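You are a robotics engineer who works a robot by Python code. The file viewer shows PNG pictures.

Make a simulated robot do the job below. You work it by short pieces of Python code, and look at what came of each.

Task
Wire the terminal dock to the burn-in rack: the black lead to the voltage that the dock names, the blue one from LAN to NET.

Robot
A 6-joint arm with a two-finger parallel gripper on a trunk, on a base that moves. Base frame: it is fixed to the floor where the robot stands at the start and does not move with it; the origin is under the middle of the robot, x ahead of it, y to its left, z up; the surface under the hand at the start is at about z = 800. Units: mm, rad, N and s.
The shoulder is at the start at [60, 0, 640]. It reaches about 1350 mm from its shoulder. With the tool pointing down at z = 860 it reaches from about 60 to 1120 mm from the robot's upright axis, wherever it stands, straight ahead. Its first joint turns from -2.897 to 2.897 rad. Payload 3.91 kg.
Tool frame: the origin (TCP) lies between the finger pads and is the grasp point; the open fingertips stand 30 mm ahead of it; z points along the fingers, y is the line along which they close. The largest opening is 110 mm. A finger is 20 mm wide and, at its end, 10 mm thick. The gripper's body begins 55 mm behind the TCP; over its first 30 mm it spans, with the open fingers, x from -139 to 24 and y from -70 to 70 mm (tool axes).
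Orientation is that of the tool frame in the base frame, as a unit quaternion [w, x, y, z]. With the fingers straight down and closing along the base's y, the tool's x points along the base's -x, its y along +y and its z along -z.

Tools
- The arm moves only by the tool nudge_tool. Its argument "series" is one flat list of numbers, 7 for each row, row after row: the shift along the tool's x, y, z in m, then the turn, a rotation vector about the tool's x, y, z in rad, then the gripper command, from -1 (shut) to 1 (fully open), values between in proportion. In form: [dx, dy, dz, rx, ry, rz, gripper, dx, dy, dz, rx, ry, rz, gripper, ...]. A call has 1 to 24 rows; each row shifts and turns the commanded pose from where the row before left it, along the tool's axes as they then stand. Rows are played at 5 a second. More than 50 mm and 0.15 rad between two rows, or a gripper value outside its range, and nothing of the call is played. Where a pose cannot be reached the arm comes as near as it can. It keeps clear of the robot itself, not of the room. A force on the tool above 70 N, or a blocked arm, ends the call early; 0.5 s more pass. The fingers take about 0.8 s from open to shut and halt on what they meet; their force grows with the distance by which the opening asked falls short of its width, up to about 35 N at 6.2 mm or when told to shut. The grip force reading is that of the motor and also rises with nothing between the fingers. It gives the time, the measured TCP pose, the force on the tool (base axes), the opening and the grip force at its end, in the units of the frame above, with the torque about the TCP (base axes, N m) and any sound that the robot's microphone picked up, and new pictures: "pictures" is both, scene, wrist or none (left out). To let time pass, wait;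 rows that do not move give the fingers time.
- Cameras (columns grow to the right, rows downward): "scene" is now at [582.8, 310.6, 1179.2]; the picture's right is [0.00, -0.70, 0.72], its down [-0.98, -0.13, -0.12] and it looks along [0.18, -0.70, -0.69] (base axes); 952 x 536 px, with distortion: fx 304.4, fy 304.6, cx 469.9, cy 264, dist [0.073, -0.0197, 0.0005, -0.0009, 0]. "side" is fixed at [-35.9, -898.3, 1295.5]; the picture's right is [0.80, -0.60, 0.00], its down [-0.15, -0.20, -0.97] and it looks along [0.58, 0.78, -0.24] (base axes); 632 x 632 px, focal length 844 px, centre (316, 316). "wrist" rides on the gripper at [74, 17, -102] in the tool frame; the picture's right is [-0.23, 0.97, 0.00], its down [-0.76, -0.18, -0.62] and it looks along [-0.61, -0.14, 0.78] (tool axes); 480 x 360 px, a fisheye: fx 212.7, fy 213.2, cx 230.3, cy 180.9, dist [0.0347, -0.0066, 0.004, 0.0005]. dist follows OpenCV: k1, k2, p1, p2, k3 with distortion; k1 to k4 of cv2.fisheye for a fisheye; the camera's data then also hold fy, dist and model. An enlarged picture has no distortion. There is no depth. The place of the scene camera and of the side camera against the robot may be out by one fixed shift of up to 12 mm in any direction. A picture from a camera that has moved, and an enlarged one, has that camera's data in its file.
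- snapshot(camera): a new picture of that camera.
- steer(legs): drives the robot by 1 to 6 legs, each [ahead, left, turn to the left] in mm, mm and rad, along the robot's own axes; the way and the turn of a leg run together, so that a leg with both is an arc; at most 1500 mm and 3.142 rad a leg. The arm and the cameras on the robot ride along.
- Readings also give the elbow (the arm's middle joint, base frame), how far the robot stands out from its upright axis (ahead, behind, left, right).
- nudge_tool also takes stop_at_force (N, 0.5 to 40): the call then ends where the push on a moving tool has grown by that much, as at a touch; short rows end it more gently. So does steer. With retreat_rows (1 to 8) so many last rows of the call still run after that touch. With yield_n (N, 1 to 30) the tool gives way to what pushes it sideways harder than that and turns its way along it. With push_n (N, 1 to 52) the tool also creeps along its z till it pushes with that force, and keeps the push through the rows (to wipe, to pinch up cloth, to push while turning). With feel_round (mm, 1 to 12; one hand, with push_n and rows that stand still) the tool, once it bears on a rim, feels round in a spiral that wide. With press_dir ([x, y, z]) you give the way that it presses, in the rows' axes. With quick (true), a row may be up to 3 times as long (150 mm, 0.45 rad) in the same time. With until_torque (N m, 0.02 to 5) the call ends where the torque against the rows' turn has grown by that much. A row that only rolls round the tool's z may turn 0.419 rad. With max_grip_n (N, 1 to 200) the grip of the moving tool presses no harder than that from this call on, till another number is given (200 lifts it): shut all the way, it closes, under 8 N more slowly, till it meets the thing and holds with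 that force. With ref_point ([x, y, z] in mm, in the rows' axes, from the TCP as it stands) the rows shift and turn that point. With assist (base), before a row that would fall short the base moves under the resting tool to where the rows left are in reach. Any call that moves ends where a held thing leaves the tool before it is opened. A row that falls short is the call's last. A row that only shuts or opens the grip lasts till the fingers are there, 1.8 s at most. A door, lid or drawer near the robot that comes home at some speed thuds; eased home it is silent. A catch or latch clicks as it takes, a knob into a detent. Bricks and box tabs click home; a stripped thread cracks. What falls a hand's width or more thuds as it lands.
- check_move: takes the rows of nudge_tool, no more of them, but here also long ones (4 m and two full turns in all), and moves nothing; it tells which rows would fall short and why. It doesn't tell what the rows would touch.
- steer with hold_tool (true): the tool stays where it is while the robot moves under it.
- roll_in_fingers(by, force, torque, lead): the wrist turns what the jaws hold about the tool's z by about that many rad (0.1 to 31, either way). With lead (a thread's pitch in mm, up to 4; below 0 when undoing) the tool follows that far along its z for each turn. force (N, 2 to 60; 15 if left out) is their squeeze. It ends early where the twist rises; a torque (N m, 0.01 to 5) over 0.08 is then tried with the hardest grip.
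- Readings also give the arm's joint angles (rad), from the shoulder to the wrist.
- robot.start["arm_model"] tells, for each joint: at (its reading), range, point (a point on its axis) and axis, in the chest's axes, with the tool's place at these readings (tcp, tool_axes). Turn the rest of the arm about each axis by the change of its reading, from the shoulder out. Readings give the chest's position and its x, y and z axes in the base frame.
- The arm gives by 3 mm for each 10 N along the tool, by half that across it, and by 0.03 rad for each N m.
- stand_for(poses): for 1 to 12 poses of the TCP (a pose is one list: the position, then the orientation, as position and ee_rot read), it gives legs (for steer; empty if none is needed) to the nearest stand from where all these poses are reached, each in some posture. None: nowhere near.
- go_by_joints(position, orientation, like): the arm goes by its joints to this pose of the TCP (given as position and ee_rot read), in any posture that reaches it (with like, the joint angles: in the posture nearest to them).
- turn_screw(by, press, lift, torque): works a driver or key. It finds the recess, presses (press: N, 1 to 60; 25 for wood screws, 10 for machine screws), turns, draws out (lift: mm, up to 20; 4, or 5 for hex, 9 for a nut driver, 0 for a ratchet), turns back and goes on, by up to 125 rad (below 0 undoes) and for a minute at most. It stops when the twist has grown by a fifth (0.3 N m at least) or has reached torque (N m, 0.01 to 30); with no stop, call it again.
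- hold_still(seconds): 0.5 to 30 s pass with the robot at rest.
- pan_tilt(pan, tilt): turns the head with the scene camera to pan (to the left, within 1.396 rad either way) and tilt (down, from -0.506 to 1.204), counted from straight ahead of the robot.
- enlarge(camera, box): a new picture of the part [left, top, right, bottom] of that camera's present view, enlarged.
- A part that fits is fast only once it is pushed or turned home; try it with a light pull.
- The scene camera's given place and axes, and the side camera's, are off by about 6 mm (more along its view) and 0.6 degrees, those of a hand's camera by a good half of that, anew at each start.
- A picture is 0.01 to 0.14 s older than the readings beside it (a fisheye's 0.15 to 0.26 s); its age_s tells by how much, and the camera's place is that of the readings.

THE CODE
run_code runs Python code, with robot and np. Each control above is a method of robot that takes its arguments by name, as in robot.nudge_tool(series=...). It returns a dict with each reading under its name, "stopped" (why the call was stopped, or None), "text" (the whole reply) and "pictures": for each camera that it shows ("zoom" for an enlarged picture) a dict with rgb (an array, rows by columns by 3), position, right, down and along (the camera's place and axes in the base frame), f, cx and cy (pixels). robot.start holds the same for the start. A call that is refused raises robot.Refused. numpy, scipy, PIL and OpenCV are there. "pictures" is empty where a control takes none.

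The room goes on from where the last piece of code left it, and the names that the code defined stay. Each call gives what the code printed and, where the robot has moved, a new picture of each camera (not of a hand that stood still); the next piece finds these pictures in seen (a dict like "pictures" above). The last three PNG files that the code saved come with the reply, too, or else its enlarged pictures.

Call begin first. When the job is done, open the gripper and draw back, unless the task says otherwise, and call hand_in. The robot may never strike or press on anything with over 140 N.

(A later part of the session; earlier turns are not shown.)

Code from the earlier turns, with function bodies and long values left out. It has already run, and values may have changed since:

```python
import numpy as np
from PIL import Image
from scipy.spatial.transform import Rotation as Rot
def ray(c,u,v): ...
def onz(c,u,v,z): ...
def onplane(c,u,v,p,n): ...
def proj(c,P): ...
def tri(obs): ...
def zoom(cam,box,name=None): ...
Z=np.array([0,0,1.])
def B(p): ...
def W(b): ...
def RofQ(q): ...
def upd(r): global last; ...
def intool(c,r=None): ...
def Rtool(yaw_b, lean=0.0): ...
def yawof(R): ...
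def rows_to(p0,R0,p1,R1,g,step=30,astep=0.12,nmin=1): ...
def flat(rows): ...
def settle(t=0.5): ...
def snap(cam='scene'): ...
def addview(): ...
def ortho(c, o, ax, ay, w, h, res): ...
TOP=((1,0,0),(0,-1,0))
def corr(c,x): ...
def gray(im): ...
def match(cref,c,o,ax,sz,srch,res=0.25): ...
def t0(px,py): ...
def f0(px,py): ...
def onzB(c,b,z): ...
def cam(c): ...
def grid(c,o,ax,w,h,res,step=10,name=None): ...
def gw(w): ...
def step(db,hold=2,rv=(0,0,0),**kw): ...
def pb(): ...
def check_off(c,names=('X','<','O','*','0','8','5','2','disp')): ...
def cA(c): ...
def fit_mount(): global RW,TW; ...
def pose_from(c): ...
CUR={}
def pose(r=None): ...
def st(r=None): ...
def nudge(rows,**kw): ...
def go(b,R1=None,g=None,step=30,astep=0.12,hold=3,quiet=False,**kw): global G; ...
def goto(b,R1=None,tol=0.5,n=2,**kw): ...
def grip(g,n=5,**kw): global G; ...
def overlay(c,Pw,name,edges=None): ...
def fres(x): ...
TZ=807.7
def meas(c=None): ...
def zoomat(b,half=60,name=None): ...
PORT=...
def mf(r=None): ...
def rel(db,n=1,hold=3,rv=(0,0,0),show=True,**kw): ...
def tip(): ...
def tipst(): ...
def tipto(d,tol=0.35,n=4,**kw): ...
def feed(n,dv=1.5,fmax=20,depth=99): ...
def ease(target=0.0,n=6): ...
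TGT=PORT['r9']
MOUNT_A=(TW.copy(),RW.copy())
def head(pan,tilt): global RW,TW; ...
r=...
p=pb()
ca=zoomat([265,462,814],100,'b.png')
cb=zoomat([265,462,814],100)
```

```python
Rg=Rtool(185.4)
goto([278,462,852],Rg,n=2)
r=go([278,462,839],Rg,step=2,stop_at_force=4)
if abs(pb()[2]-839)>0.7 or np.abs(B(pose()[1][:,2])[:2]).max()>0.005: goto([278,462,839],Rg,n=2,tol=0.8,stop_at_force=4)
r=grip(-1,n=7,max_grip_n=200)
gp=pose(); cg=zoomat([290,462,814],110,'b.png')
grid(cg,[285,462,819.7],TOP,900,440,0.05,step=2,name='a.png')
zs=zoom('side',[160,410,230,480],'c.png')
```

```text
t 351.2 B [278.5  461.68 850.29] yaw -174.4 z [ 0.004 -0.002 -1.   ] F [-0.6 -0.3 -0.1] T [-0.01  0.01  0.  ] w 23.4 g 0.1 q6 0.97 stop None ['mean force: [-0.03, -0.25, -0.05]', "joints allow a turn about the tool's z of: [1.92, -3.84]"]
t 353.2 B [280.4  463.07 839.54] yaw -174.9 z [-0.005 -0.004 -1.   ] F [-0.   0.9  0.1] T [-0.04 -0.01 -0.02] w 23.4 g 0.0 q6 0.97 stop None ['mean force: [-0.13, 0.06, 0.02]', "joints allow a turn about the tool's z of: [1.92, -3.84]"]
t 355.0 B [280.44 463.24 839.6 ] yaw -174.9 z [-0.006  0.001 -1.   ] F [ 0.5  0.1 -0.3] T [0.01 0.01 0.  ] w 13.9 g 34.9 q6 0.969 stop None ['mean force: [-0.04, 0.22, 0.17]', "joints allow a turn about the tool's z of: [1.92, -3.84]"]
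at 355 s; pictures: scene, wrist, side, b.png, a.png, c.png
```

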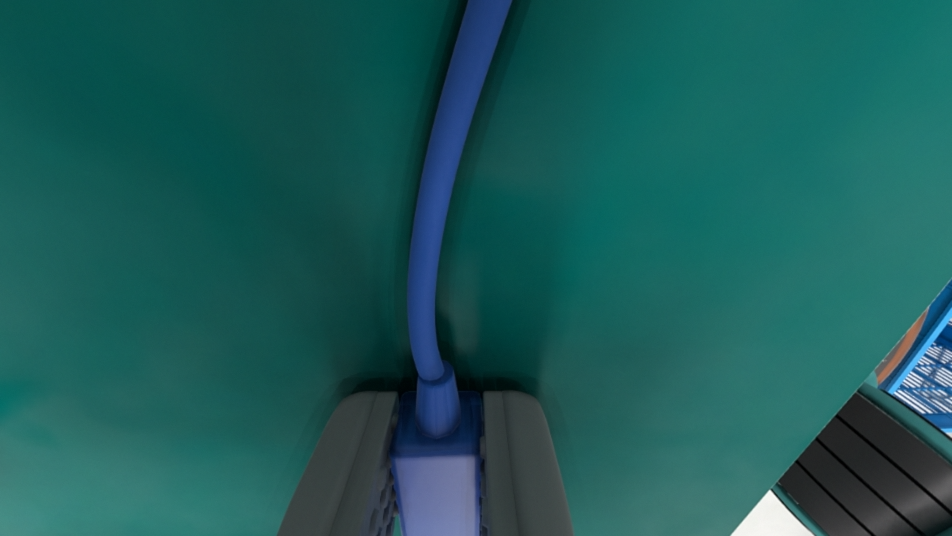

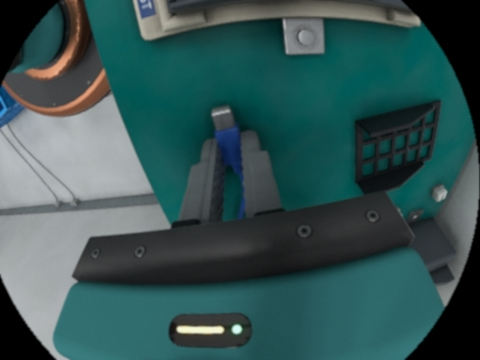

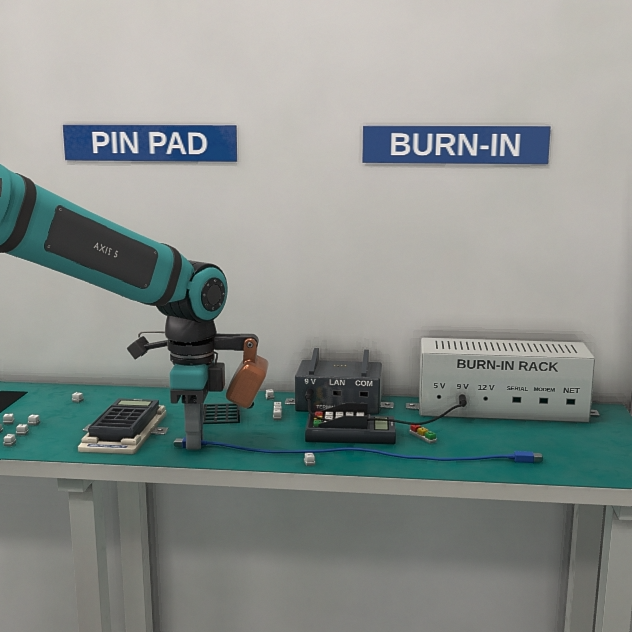

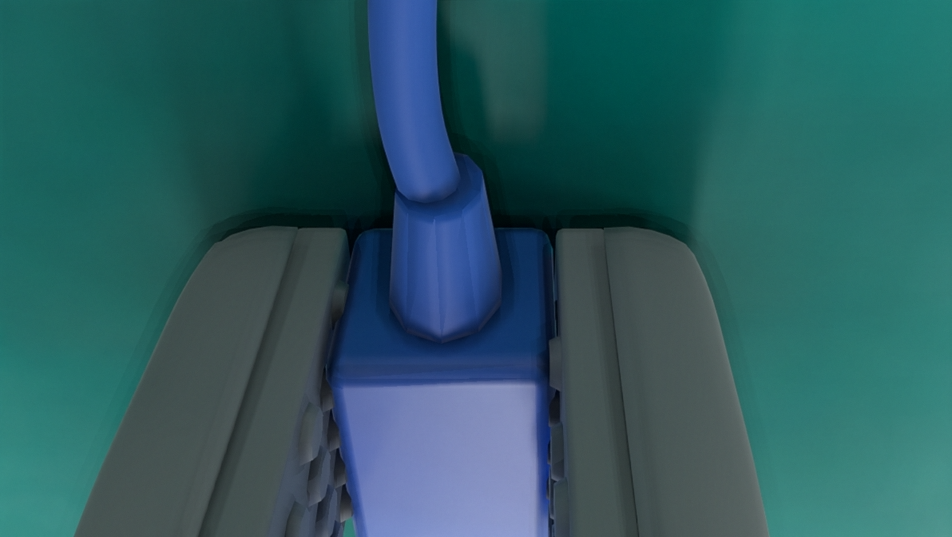

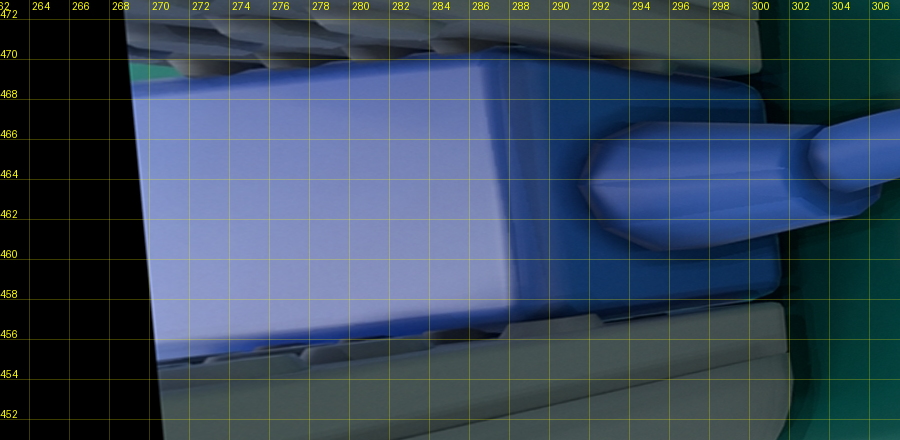

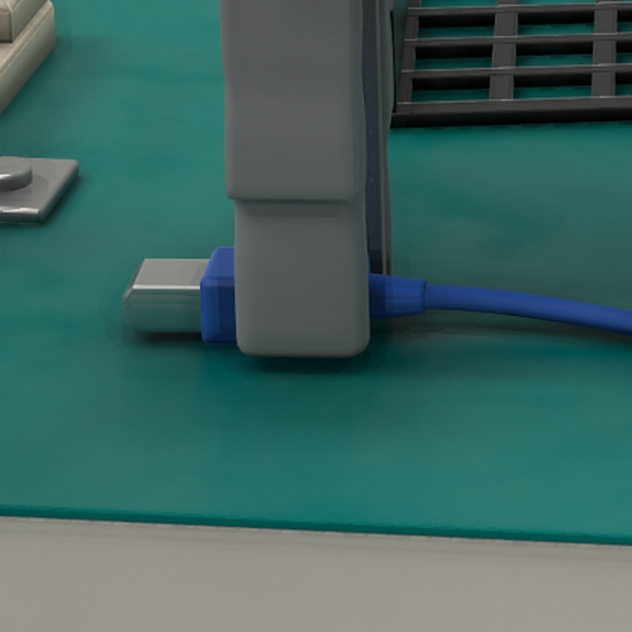

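```python
grip(gw(24),n=5)
p=pb(); go([p[0],p[1],880],step=10,quiet=True)
go([400,460,950],Rtool(180),quiet=True)
goto([500,440,950],Rtool(180),n=0)
KEY9c=CUR['c']; grid(CUR['c'],[500,460,812],TOP,1000,600,0.25,step=20,name='b.png')
go([730,462,930],Rtool(180),quiet=True)
goto([725,463,890],Rtool(180),n=0)
ca=zoomat([765,463,814],110)
goto([760,463,878],Rtool(180),n=1)
cb=zoomat([765,463,814],100)
Image.fromarray(np.vstack([np.array(grid(c,[765,463,819.7],TOP,1000,400,0.07,step=2)) for c in (ca,cb)])).save('a.png')
```

```text
t 356.4 B [280.38 463.71 839.33] yaw -174.9 z [-0.007 -0.    -1.   ] F [-0.4 -0.6 -0.4] T [-0.01  0.    0.  ] w 23.7 g 0.1 q6 0.969 stop None ['mean force: [-0.06, 0.28, 0.16]', "joints allow a turn about the tool's z of: [1.92, -3.84]"]
t 361.4 B [499.59 441.47 950.23] yaw 179.9 z [-0.002  0.002 -1.   ] F [ 0.6 -0.4 -0.5] T [-0.03 -0.01  0.02] w 23.7 g 0.0 q6 0.721 stop None ['mean force: [0.14, -0.51, 0.21]', "joints allow a turn about the tool's z of: [2.269, -3.665]"]
t 365.3 B [725.35 461.94 890.27] yaw 179.9 z [ 0.003 -0.007 -1.   ] F [ 1.3  0.2 -0.1] T [ 0.01 -0.02  0.03] w 23.7 g 0.0 q6 0.559 stop None ['mean force: [0.23, -0.19, -0.46]', "joints allow a turn about the tool's z of: [2.443, -3.491]"]
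t 367.3 B [760.57 462.76 877.74] yaw -179.6 z [-0.     0.002 -1.   ] F [0.1 0.2 0.5] T [ 0.01 -0.02 -0.01] w 23.7 g 0.1 q6 0.524 stop None ['mean force: [0.46, -0.3, -0.13]', "joints allow a turn about the tool's z of: [2.443, -3.491]"]
at 367 s; pictures: scene, wrist, side, b.png, a.png
```

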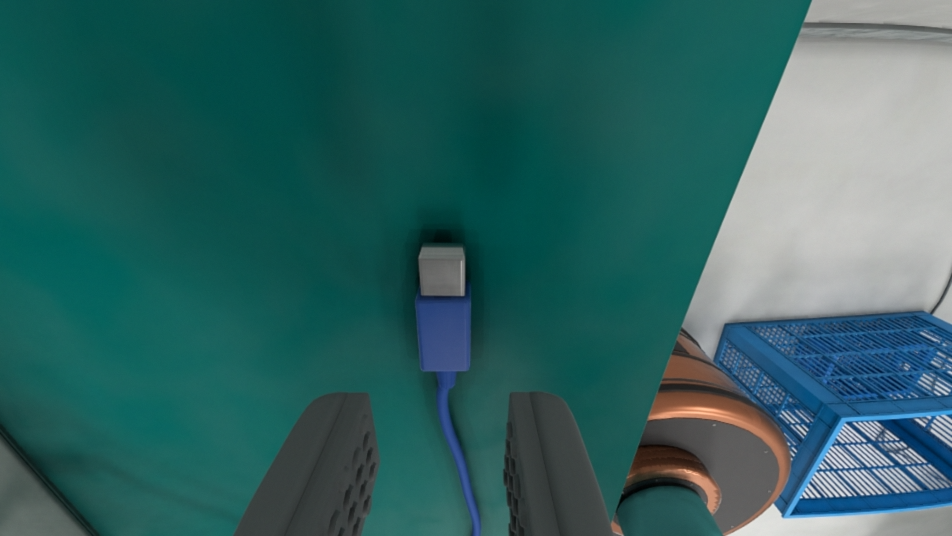

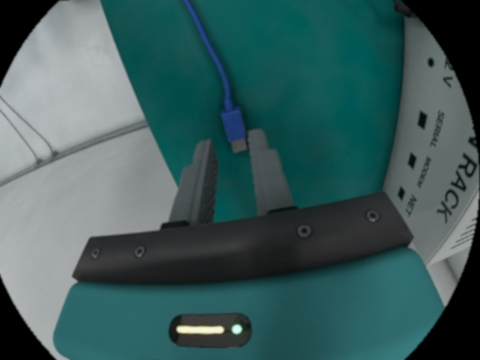

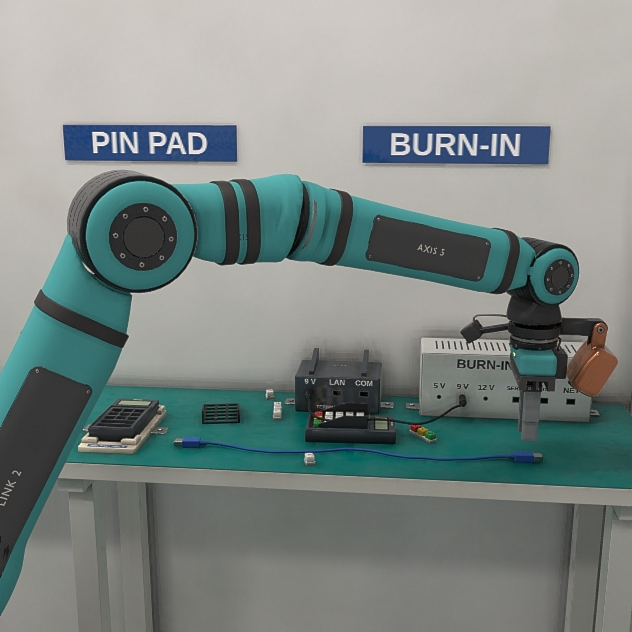

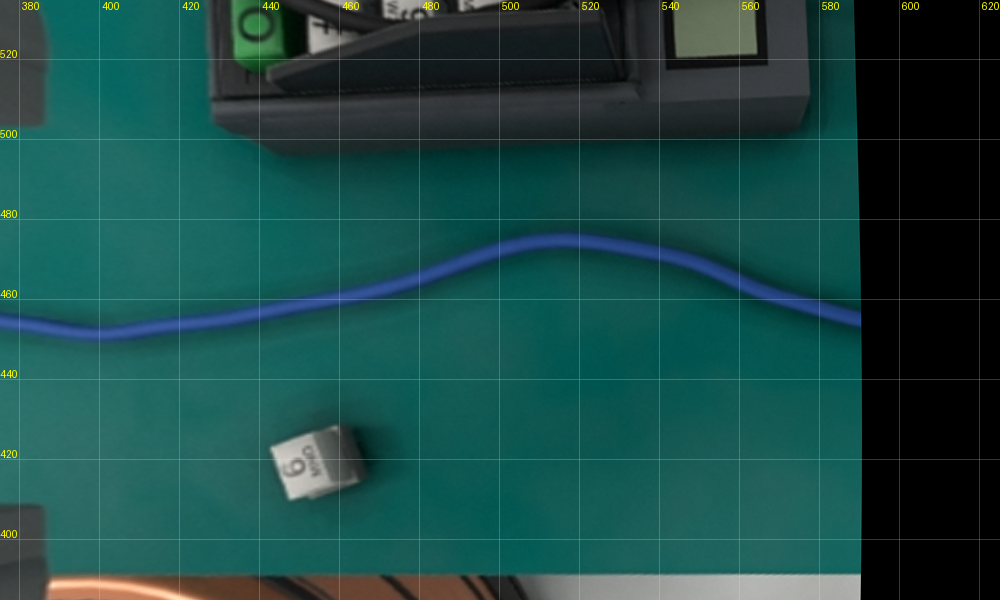

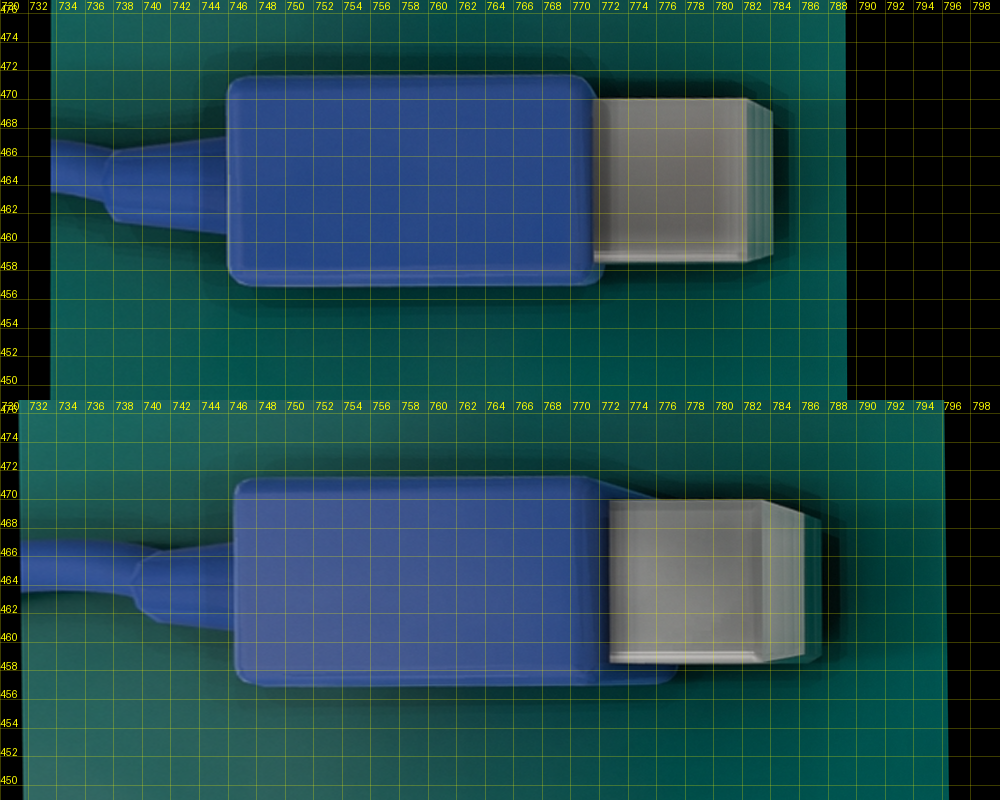

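```python
uv=proj(CUR['c'],W([960,464,TZ]));print('table end px',uv, B(onz(CUR['c'],880,28,TZ)))
Rg=Rtool(180.2)
goto([756,464.3,852],Rg,n=1)
r=go([756,464.3,840],Rg,step=2,stop_at_force=4)
r=grip(-1,n=7,max_grip_n=200)
p=pb()
go([765,464.3,p[2]+4],Rg,step=4,quiet=True)
go([826,464.3,p[2]+4],Rg,step=5,stop_at_force=5)
zs=zoom('side',[160,340,632,520],'a.png')
```

```text
table end px [[  449742.842 16349995.701]] [830.446 374.347 807.7  ]
t 369.1 B [756.55 464.81 851.69] yaw -179.6 z [-0.003  0.002 -1.   ] F [-0.4  0.   0.1] T [-0.   -0.03  0.03] w 23.7 g 0.0 q6 0.527 stop None ['mean force: [0.16, -0.24, -0.01]', "joints allow a turn about the tool's z of: [2.443, -3.491]"]
t 371.1 B [757.75 464.7  840.59] yaw -179.6 z [-0.003  0.002 -1.   ] F [ 0.3 -0.2  0.2] T [ 0.04 -0.01 -0.02] w 23.7 g 0.0 q6 0.527 stop None ['mean force: [-0.01, 0.04, -0.04]', "joints allow a turn about the tool's z of: [2.443, -3.491]"]
t 372.9 B [757.77 465.09 840.6 ] yaw -179.7 z [ 0.001 -0.004 -1.   ] F [-0.1 -0.6  0.9] T [ 0.03 -0.   -0.01] w 13.7 g 35.4 q6 0.531 stop None ['mean force: [-0.14, 0.1, 0.54]', "joints allow a turn about the tool's z of: [2.443, -3.491]"]
t 377.6 B [826.56 465.4  844.48] yaw -179.6 z [-0.003 -0.004 -1.   ] F [-0.3  0.2  0.6] T [0.02 0.01 0.  ] w 13.7 g 35.3 q6 0.49 stop None ['mean force: [0.11, -0.06, -0.09]', "joints allow a turn about the tool's z of: [2.443, -3.491]"]
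at 378 s; pictures: scene, wrist, side, a.png
```

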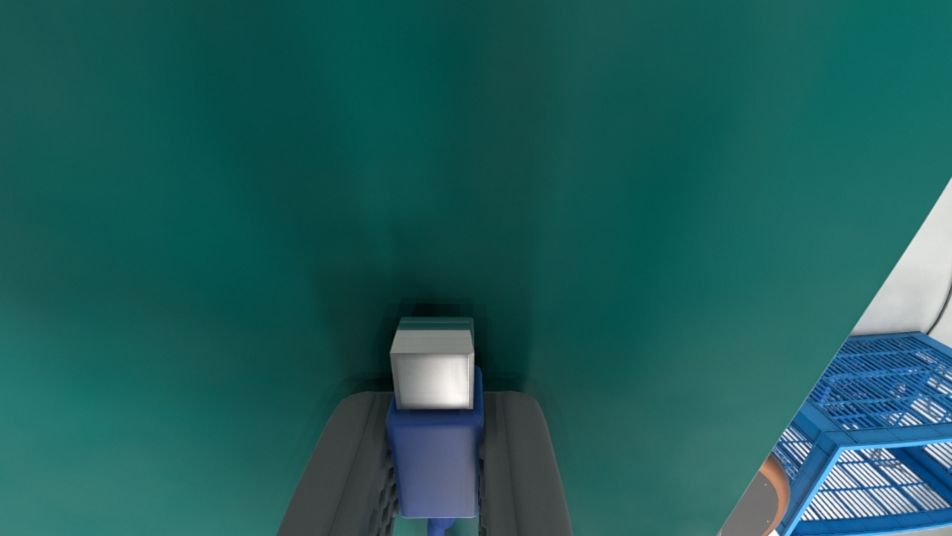

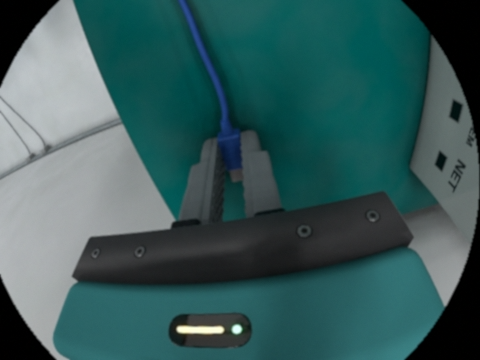

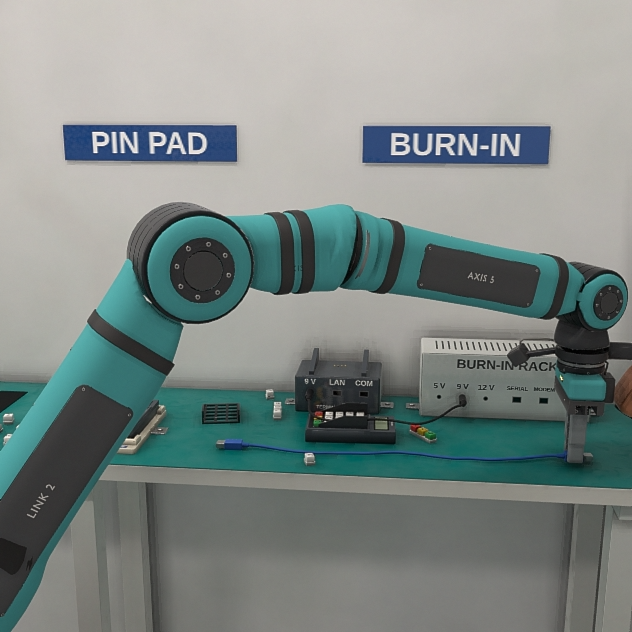

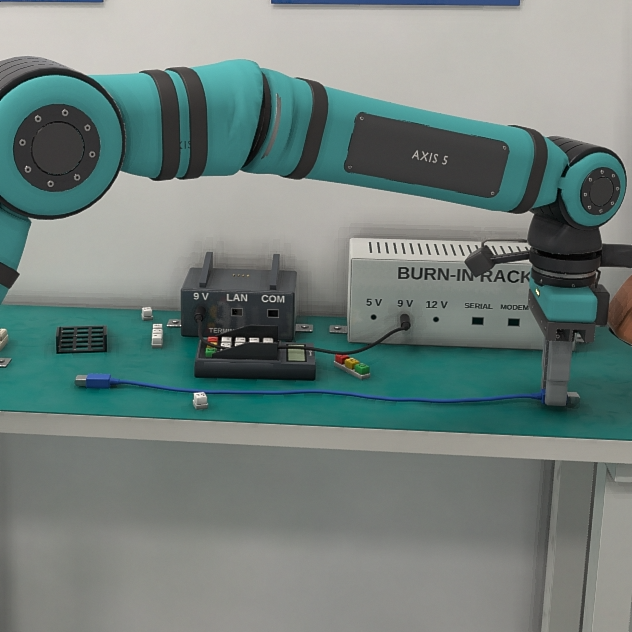

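```python
r=go([826,465,840.4],Rg,step=1.5,stop_at_force=3)
grip(gw(24),n=5)
p=pb(); go([p[0],p[1],880],step=10,quiet=True)
go([700,462,950],Rtool(180),quiet=True)
go([330,462,940],Rtool(180),quiet=True)
goto([290,462,895],Rtool(180),n=0)
ca=zoomat([338,462,814],125)
goto([340,462,878],Rtool(180),n=1)
cb=zoomat([338,462,814],110)
Image.fromarray(np.vstack([np.array(grid(c,[338,462,819.7],TOP,1000,440,0.07,step=2)) for c in (ca,cb)])).save('a.png')
```

```text
t 379.0 B [825.15 465.32 841.07] yaw -179.7 z [ 0.004 -0.004 -1.   ] F [ 0.3 -0.  -0.6] T [-0.03  0.03 -0.02] w 13.7 g 35.2 q6 0.492 stop None ['mean force: [-0.16, 0.02, -0.28]', "joints allow a turn about the tool's z of: [2.443, -3.491]"]
t 380.4 B [825.47 465.23 840.96] yaw -179.6 z [ 0.003 -0.004 -1.   ] F [-0.4 -0.3  0.1] T [ 0.01 -0.02  0.  ] w 23.9 g 0.0 q6 0.492 stop None ['mean force: [-0.09, -0.08, -0.06]', "joints allow a turn about the tool's z of: [2.443, -3.491]"]
t 388.7 B [291.12 462.29 894.55] yaw -179.8 z [-0.002 -0.003 -1.   ] F [-0.1  0.6 -0.4] T [0.   0.01 0.  ] w 23.9 g 0.0 q6 1.038 stop None ['mean force: [0.09, 0.46, -0.5]', "joints allow a turn about the tool's z of: [1.92, -4.014]"]
t 390.7 B [340.71 462.92 877.83] yaw -179.8 z [ 0.003  0.005 -1.   ] F [-0.2 -0.8  0.5] T [ 0.01 -0.03  0.03] w 23.9 g 0.0 q6 0.955 stop None ['mean force: [0.41, 0.07, -0.14]', "joints allow a turn about the tool's z of: [1.92, -3.84]"]
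at 391 s; pictures: scene, wrist, side, a.png
```

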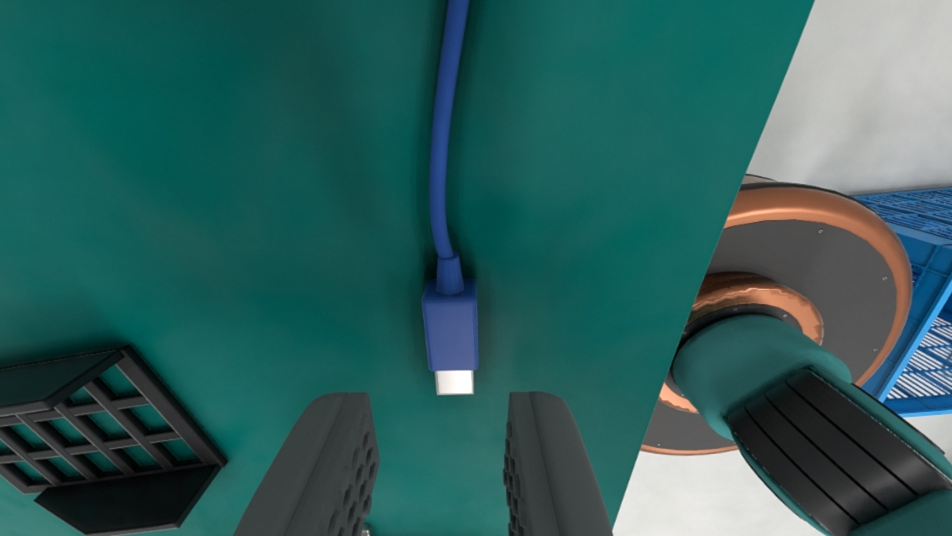

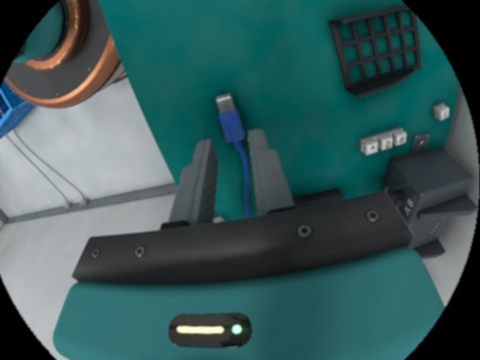

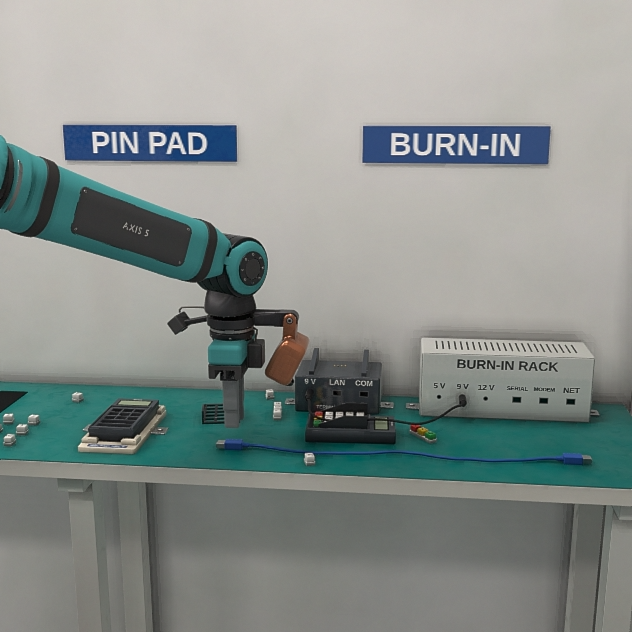

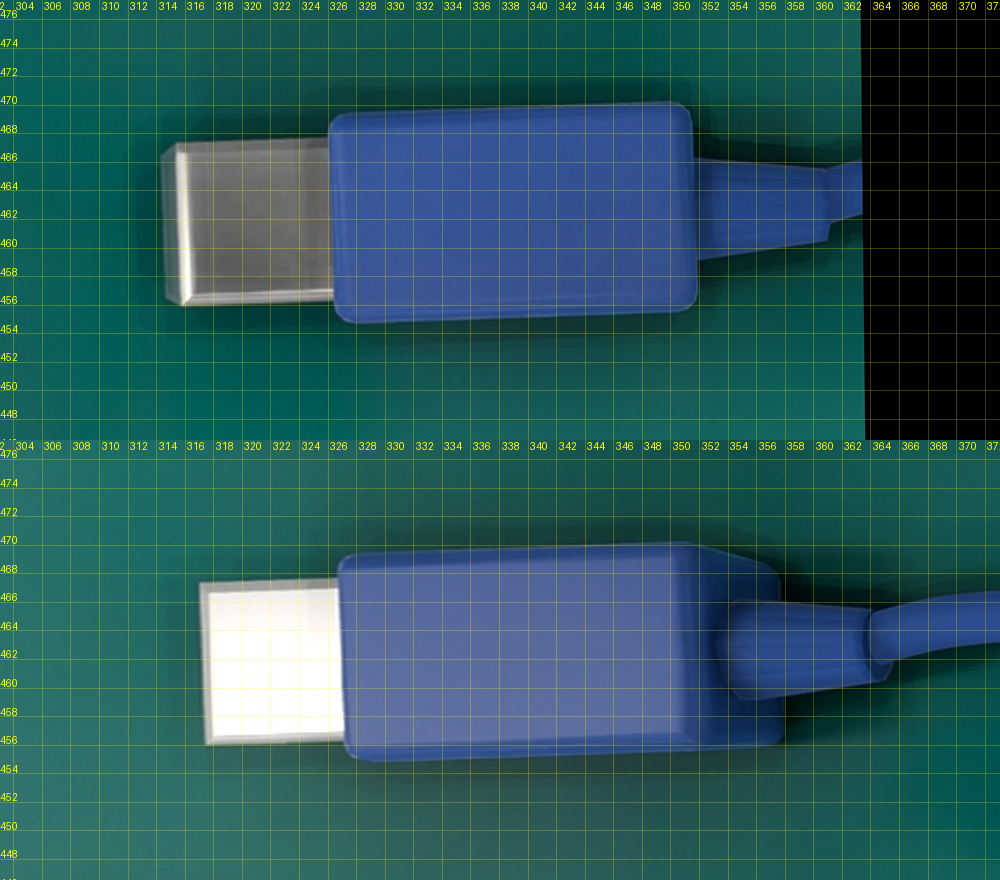

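```python
Rg=Rtool(182.1)
goto([341.5,462.6,852],Rg,n=2)
r=go([341.5,462.6,839],Rg,step=2,stop_at_force=4)
if np.abs(pb()-[341.5,462.6,839]).max()>1.0 or np.abs(B(pose()[1][:,2])[:2]).max()>0.005: goto([341.5,462.6,839],Rg,n=2,tol=0.9,stop_at_force=4)
r=grip(-1,n=7,max_grip_n=200)
gp=pose(); cg=zoomat([352,462,814],110,'b.png')
grid(cg,[348,462,819.7],TOP,900,440,0.05,step=2,name='a.png')
zs=zoom('side',[200,410,270,480],'c.png')
```

```text
t 393.5 B [341.03 462.35 852.1 ] yaw -178.0 z [ 0.001 -0.005 -1.   ] F [0.2 0.3 0.7] T [0.01 0.01 0.  ] w 23.9 g 0.0 q6 0.925 stop None ['mean force: [0.15, 0.05, 0.29]', "joints allow a turn about the tool's z of: [2.094, -3.84]"]
t 395.6 B [342.4  461.9  838.55] yaw -178.0 z [-0.     0.002 -1.   ] F [-0.   0.8  0.5] T [-0.02 -0.02 -0.01] w 23.9 g 0.2 q6 0.918 stop None ['mean force: [0.13, 0.0, -0.33]', "joints allow a turn about the tool's z of: [2.094, -3.84]"]
t 397.4 B [341.93 461.6  838.38] yaw -177.5 z [-0.001  0.001 -1.   ] F [-0.4  0.6 -0.2] T [-0.02 -0.03  0.02] w 14.0 g 35.1 q6 0.911 stop None ['mean force: [0.1, 0.0, -0.14]', "joints allow a turn about the tool's z of: [2.094, -3.84]"]
at 397 s; pictures: scene, wrist, side, b.png, a.png, c.png
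```

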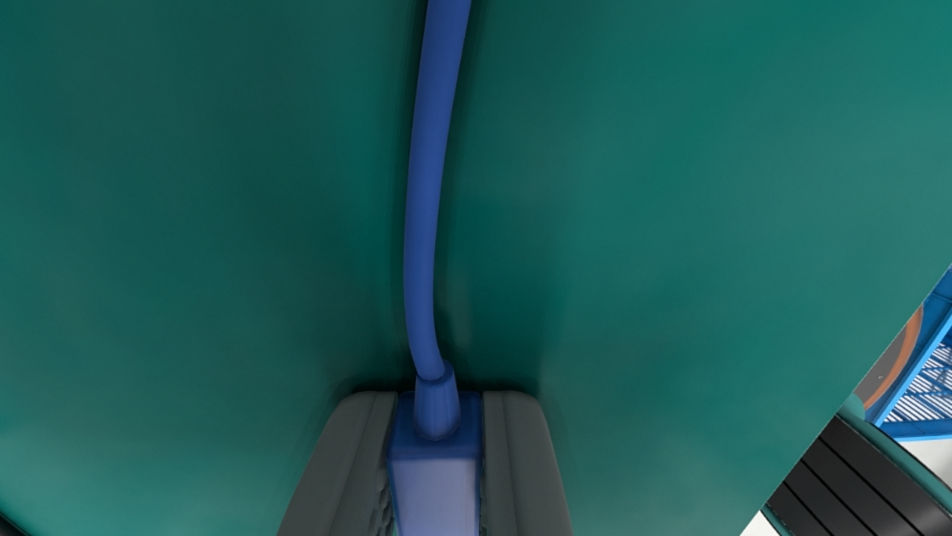

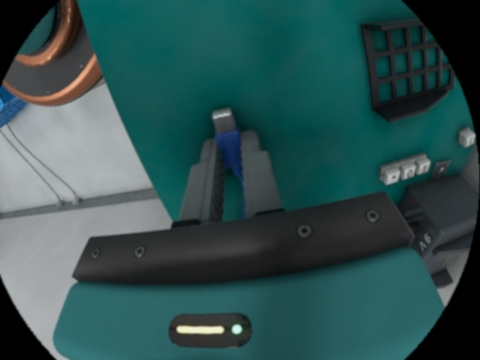

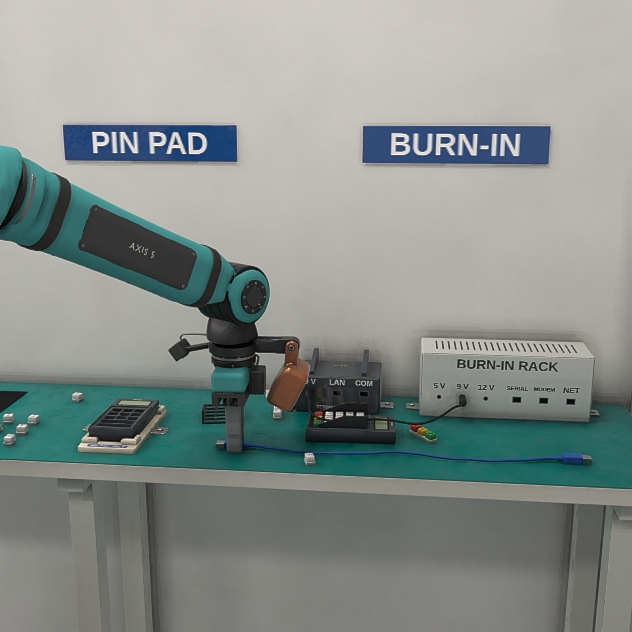

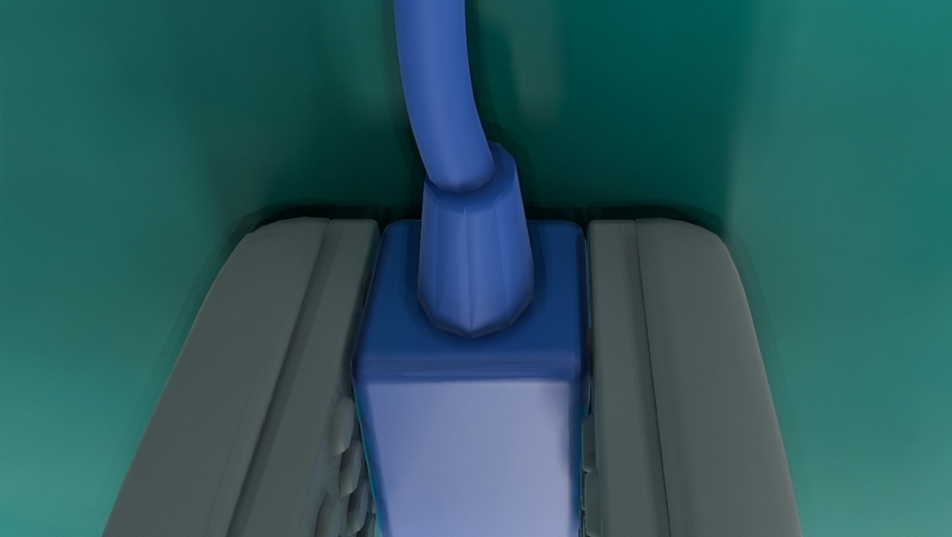

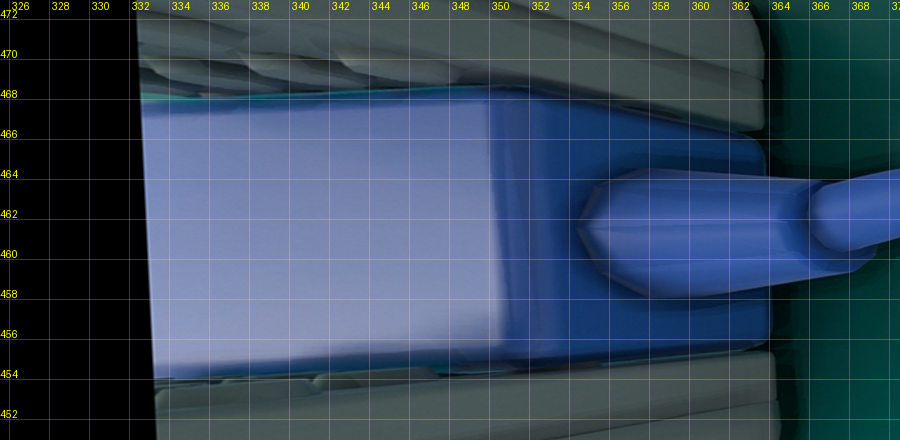

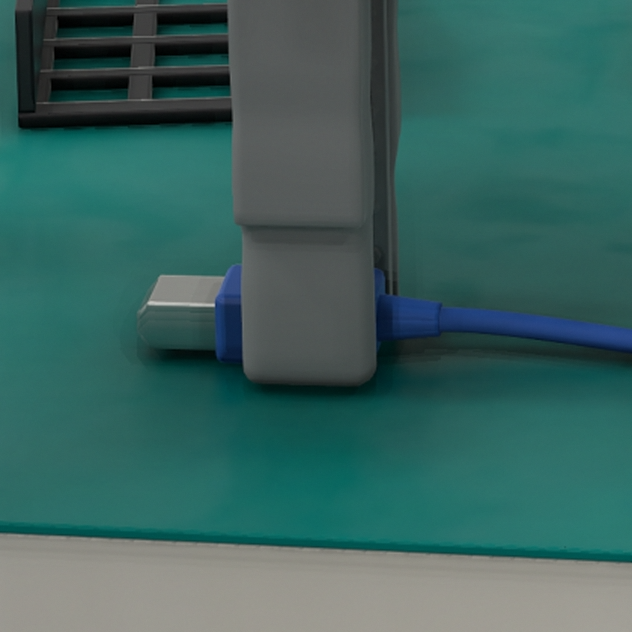

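```python
p,R=pose(); TIPT=R.T@(W([313.1,460.1,813.7])-p); print(TIPT); TGT=PORT['LAN']
Rins=Rot.from_rotvec(Z*np.radians(90-182.4)).as_matrix()@R
go([352,468,895],step=10)
go([400,520,935],Rtool(150),step=10,astep=0.07)
zs=zoom('side',[240,300,600,500],'a.png')
go([470,580,935],Rins,step=10,astep=0.07)
zs=zoom('side',[240,300,600,500],'b.png')
```

```text
[28.844 -0.249 24.7  ]
t 399.5 B [351.59 466.91 894.48] yaw -177.5 z [-0.001  0.001 -1.   ] F [0.2 0.6 0.7] T [ 0.05 -0.01 -0.01] w 14.0 g 35.2 q6 0.901 stop None ['mean force: [-0.13, 0.18, 0.23]', "joints allow a turn about the tool's z of: [2.094, -3.84]"]
t 402.1 B [400.6  520.58 935.21] yaw 149.9 z [ 0.004  0.006 -1.   ] F [-0.3  0.4 -0.1] T [-0.05  0.04  0.  ] w 14.0 g 35.2 q6 1.457 stop None ['mean force: [0.36, -0.26, 0.17]', "joints allow a turn about the tool's z of: [1.396, -4.363]"]
t 405.7 B [469.58 581.2  934.45] yaw 90.1 z [-0.004  0.002 -1.   ] F [ 0.5 -0.5  0. ] T [-0.04  0.01  0.  ] w 14.0 g 35.4 q6 2.471 stop None ['mean force: [0.27, 0.3, -0.32]', "joints allow a turn about the tool's z of: [0.524, -5.411]"]
at 406 s; pictures: scene, wrist, side, a.png, b.png
```

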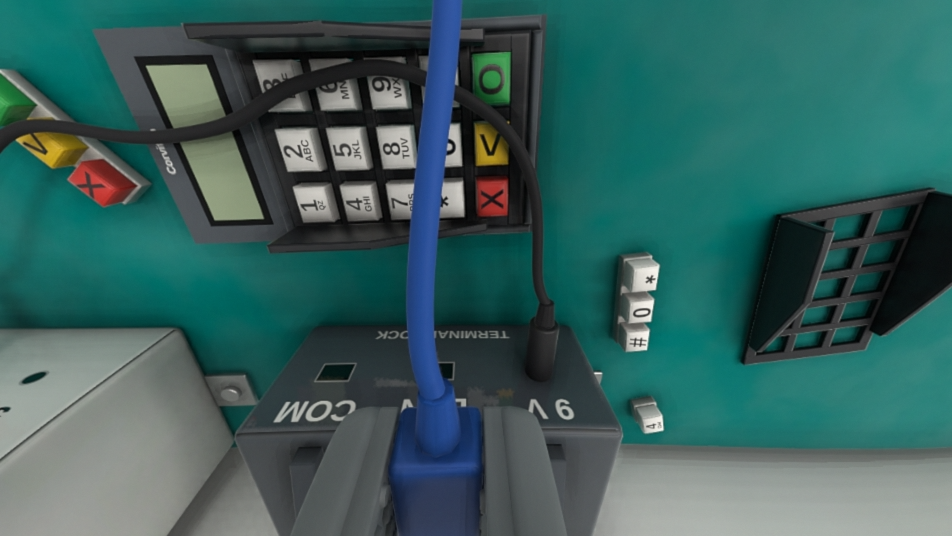

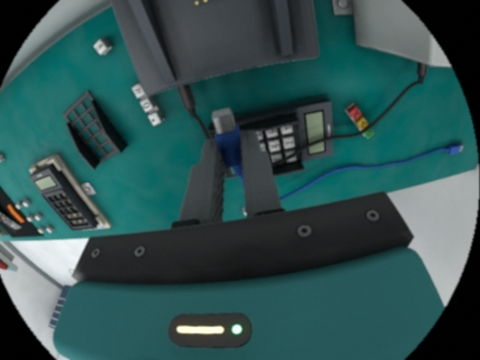

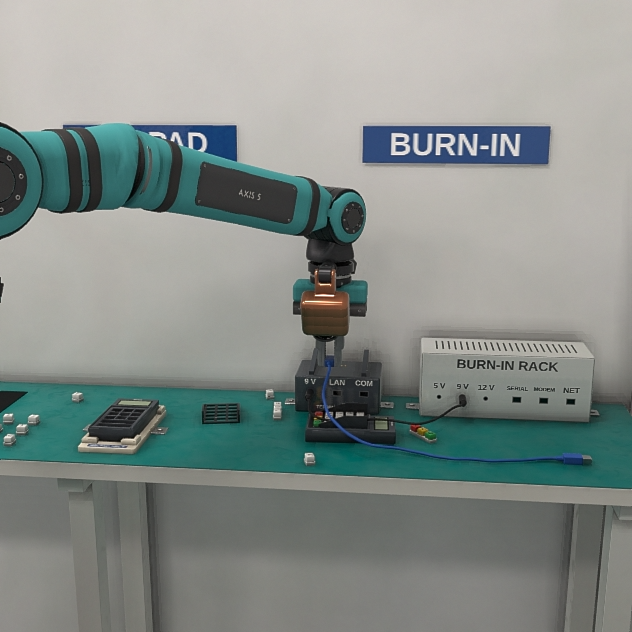

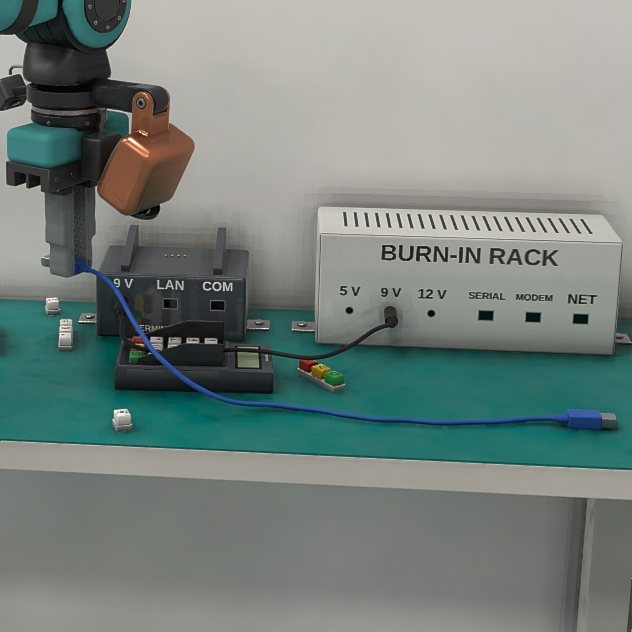

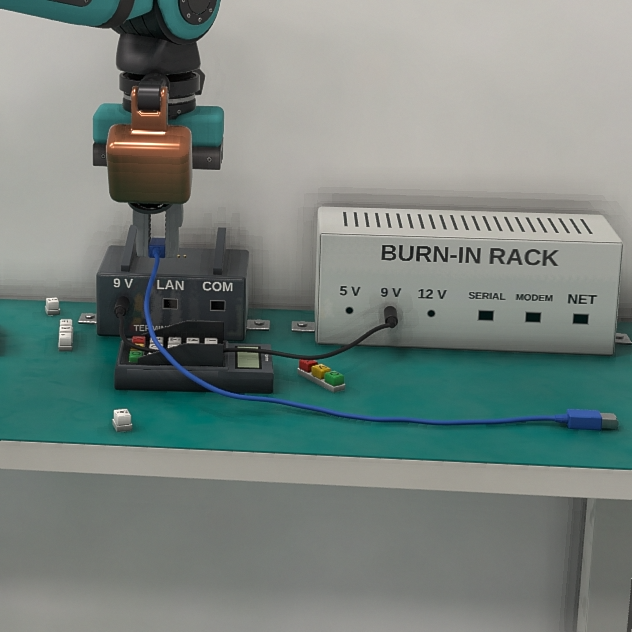

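```python
goto([477.3,591,885],Rins,step=6,stop_at_force=5,n=0)
goto([477.3,591.5,868],Rins,step=4,stop_at_force=5,n=1)
tipst()
tipto([0,-2.2,0],stop_at_force=5)
zs=zoom('side',[280,350,400,470],'a.png')
```

```text
t 408.5 B [477.91 590.17 885.01] yaw 90.1 z [ 0.004  0.001 -1.   ] F [ 0.4 -0.1 -1. ] T [-0.01 -0.01 -0.01] w 14.0 g 35.2 q6 2.473 stop None ['mean force: [0.01, 0.26, -0.41]', "joints allow a turn about the tool's z of: [0.524, -5.411]"]
t 411.3 B [478.05 591.1  868.08] yaw 90.1 z [-0.005 -0.001 -1.   ] F [-0.5 -0.2  1.2] T [ 0.    0.03 -0.02] w 14.0 g 34.7 q6 2.471 stop None ['mean force: [0.29, 0.67, 1.18]', "joints allow a turn about the tool's z of: [0.524, -5.411]"]
tip-port [ 0.39 -4.88  0.12] F [-0.2  0.7  1.2] T [ 0.    0.03 -0.02] w 14.0 yaw 90.1 z [-0.005 -0.001] []
tip-port [ 0.78 -2.09  0.06] F [-0.7 -0.3  0.8] T [-0.01  0.01 -0.03] w 14.0 yaw 90.1 z [-0.005 -0.001] []
tip-port [-0.01 -2.27 -0.04] F [-0.5 -0.1  0.7] T [-0.03  0.   -0.03] w 14.0 yaw 90.1 z [-0.005 -0.001] []
at 413 s; pictures: scene, wrist, side, a.png
```

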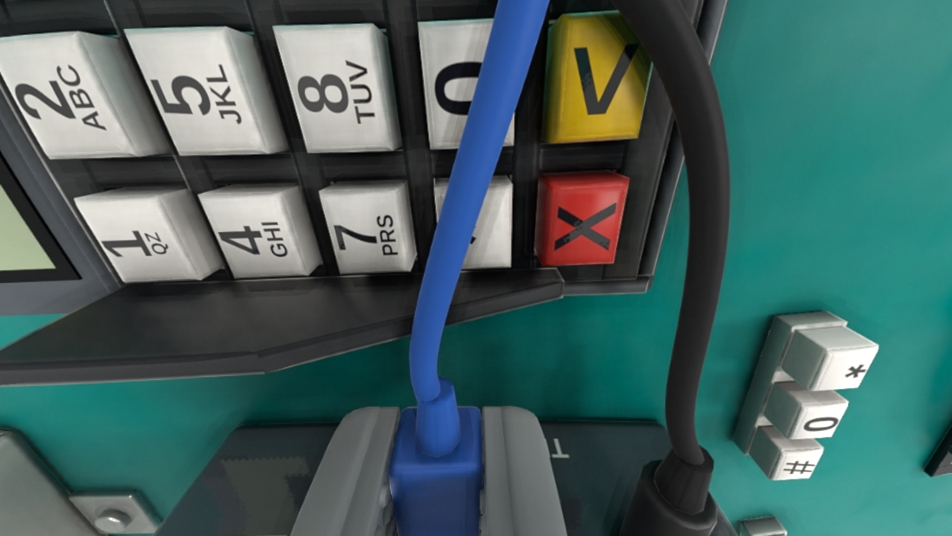

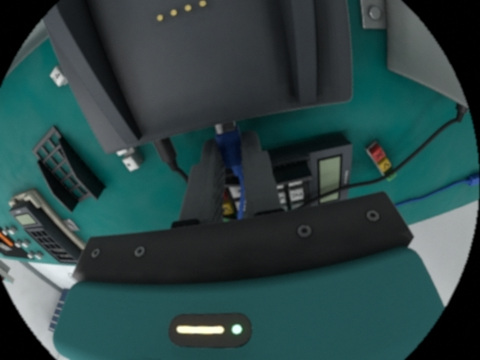

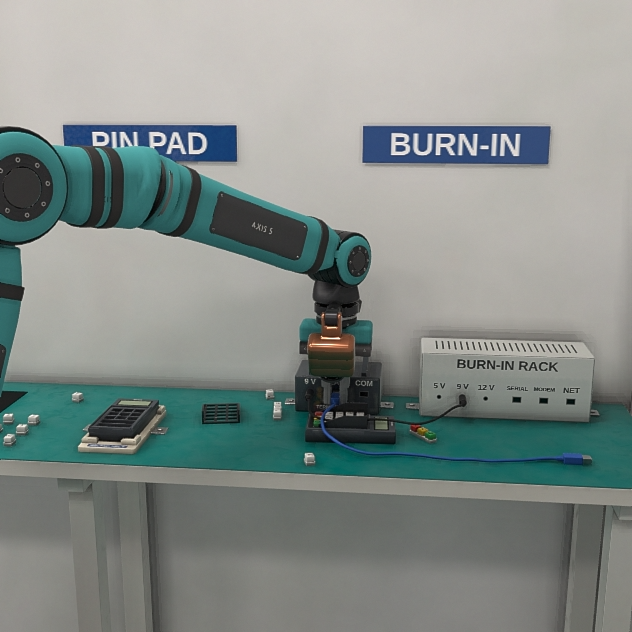

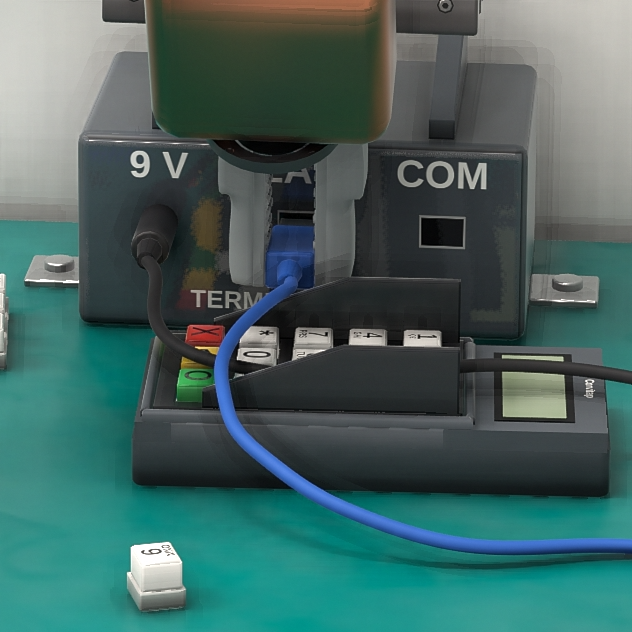

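```python
for i in range(3):
    e=TGT-tip()
    r=rel([e[0]*0.5,2,e[2]*0.5],n=2,stop_at_force=8)
    if r['stopped'] or np.abs(mf()).max()>3: break
if not r['stopped']: feed(12,fmax=16)
```

```text
tip-port [-0.05 -1.49 -0.84] F [-0.4 -0.2  0.6] T [-0.03  0.02  0.01] w 14.0 yaw 90.1 z [-0.005 -0.001] []
tip-port [ 0.52  0.9  -0.4 ] F [-0.2 -0.4  1.5] T [0.01 0.02 0.01] w 14.0 yaw 90.1 z [-0.005  0.   ] ["stopped in row 4: the force on the tool changed by as much as was asked; the commanded pose now lies on the row's line, as far along as the tool got"]
at 416 s; pictures: scene, wrist, side
```

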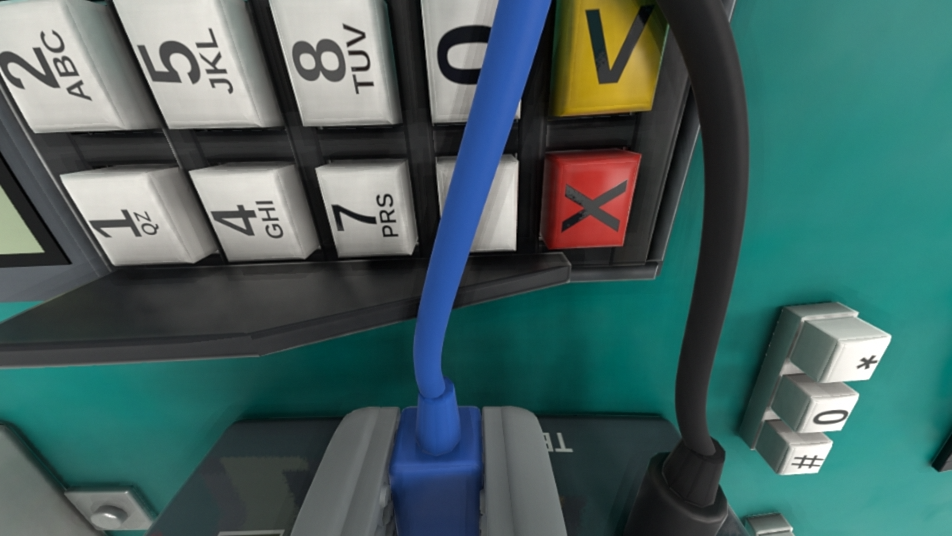

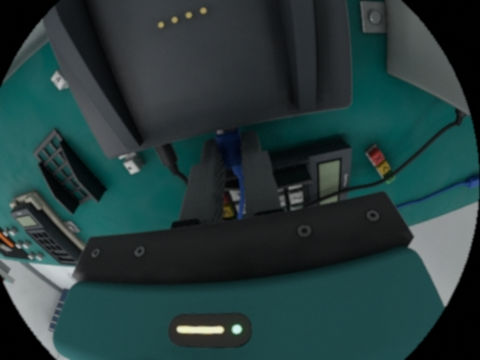

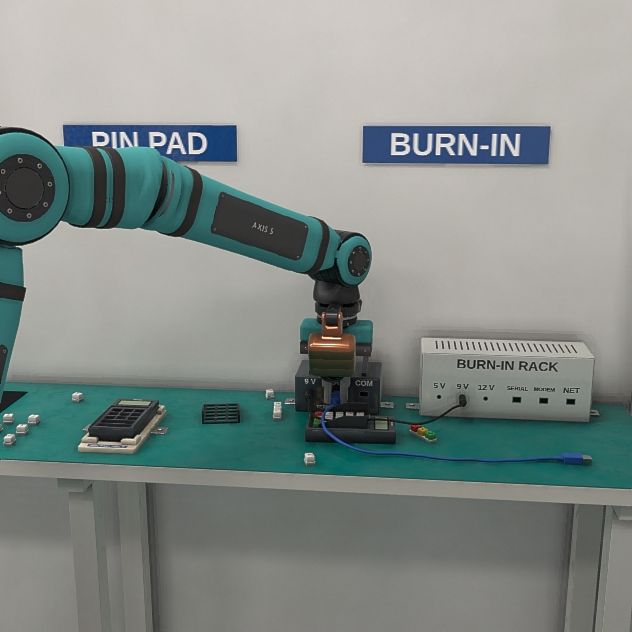

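```python
e=TGT-tip()
r=rel([e[0],0.3,e[2]],n=2,stop_at_force=8)
for i in range(3):
    e=TGT-tip(); f=mf()
    r=rel([e[0]*0.5+f[0]*0.08,1.2,e[2]*0.5+f[2]*0.1],n=2,stop_at_force=12)
    if r['stopped'] or -mf()[1]>8: break
```

```text
tip-port [-0.19  0.71 -0.63] F [ 0.  -0.3  0.8] T [-0.02  0.02  0.  ] w 14.0 yaw 90.1 z [-0.005 -0.001] []
tip-port [-0.36  1.68 -0.28] F [-0.4 -0.9  1.1] T [-0.03  0.03 -0.01] w 14.0 yaw 90.1 z [-0.006 -0.002] []
tip-port [-0.06  2.12 -0.2 ] F [-1.2 -2.  -0.6] T [-0.12 -0.02  0.  ] w 14.0 yaw 90.1 z [-0.006 -0.004] []
tip-port [-0.32  2.98 -0.25] F [ 0.3 -3.9 -1.7] T [-0.18  0.03 -0.04] w 14.0 yaw 90.0 z [-0.004 -0.006] []
at 421 s; pictures: scene, wrist, side
```

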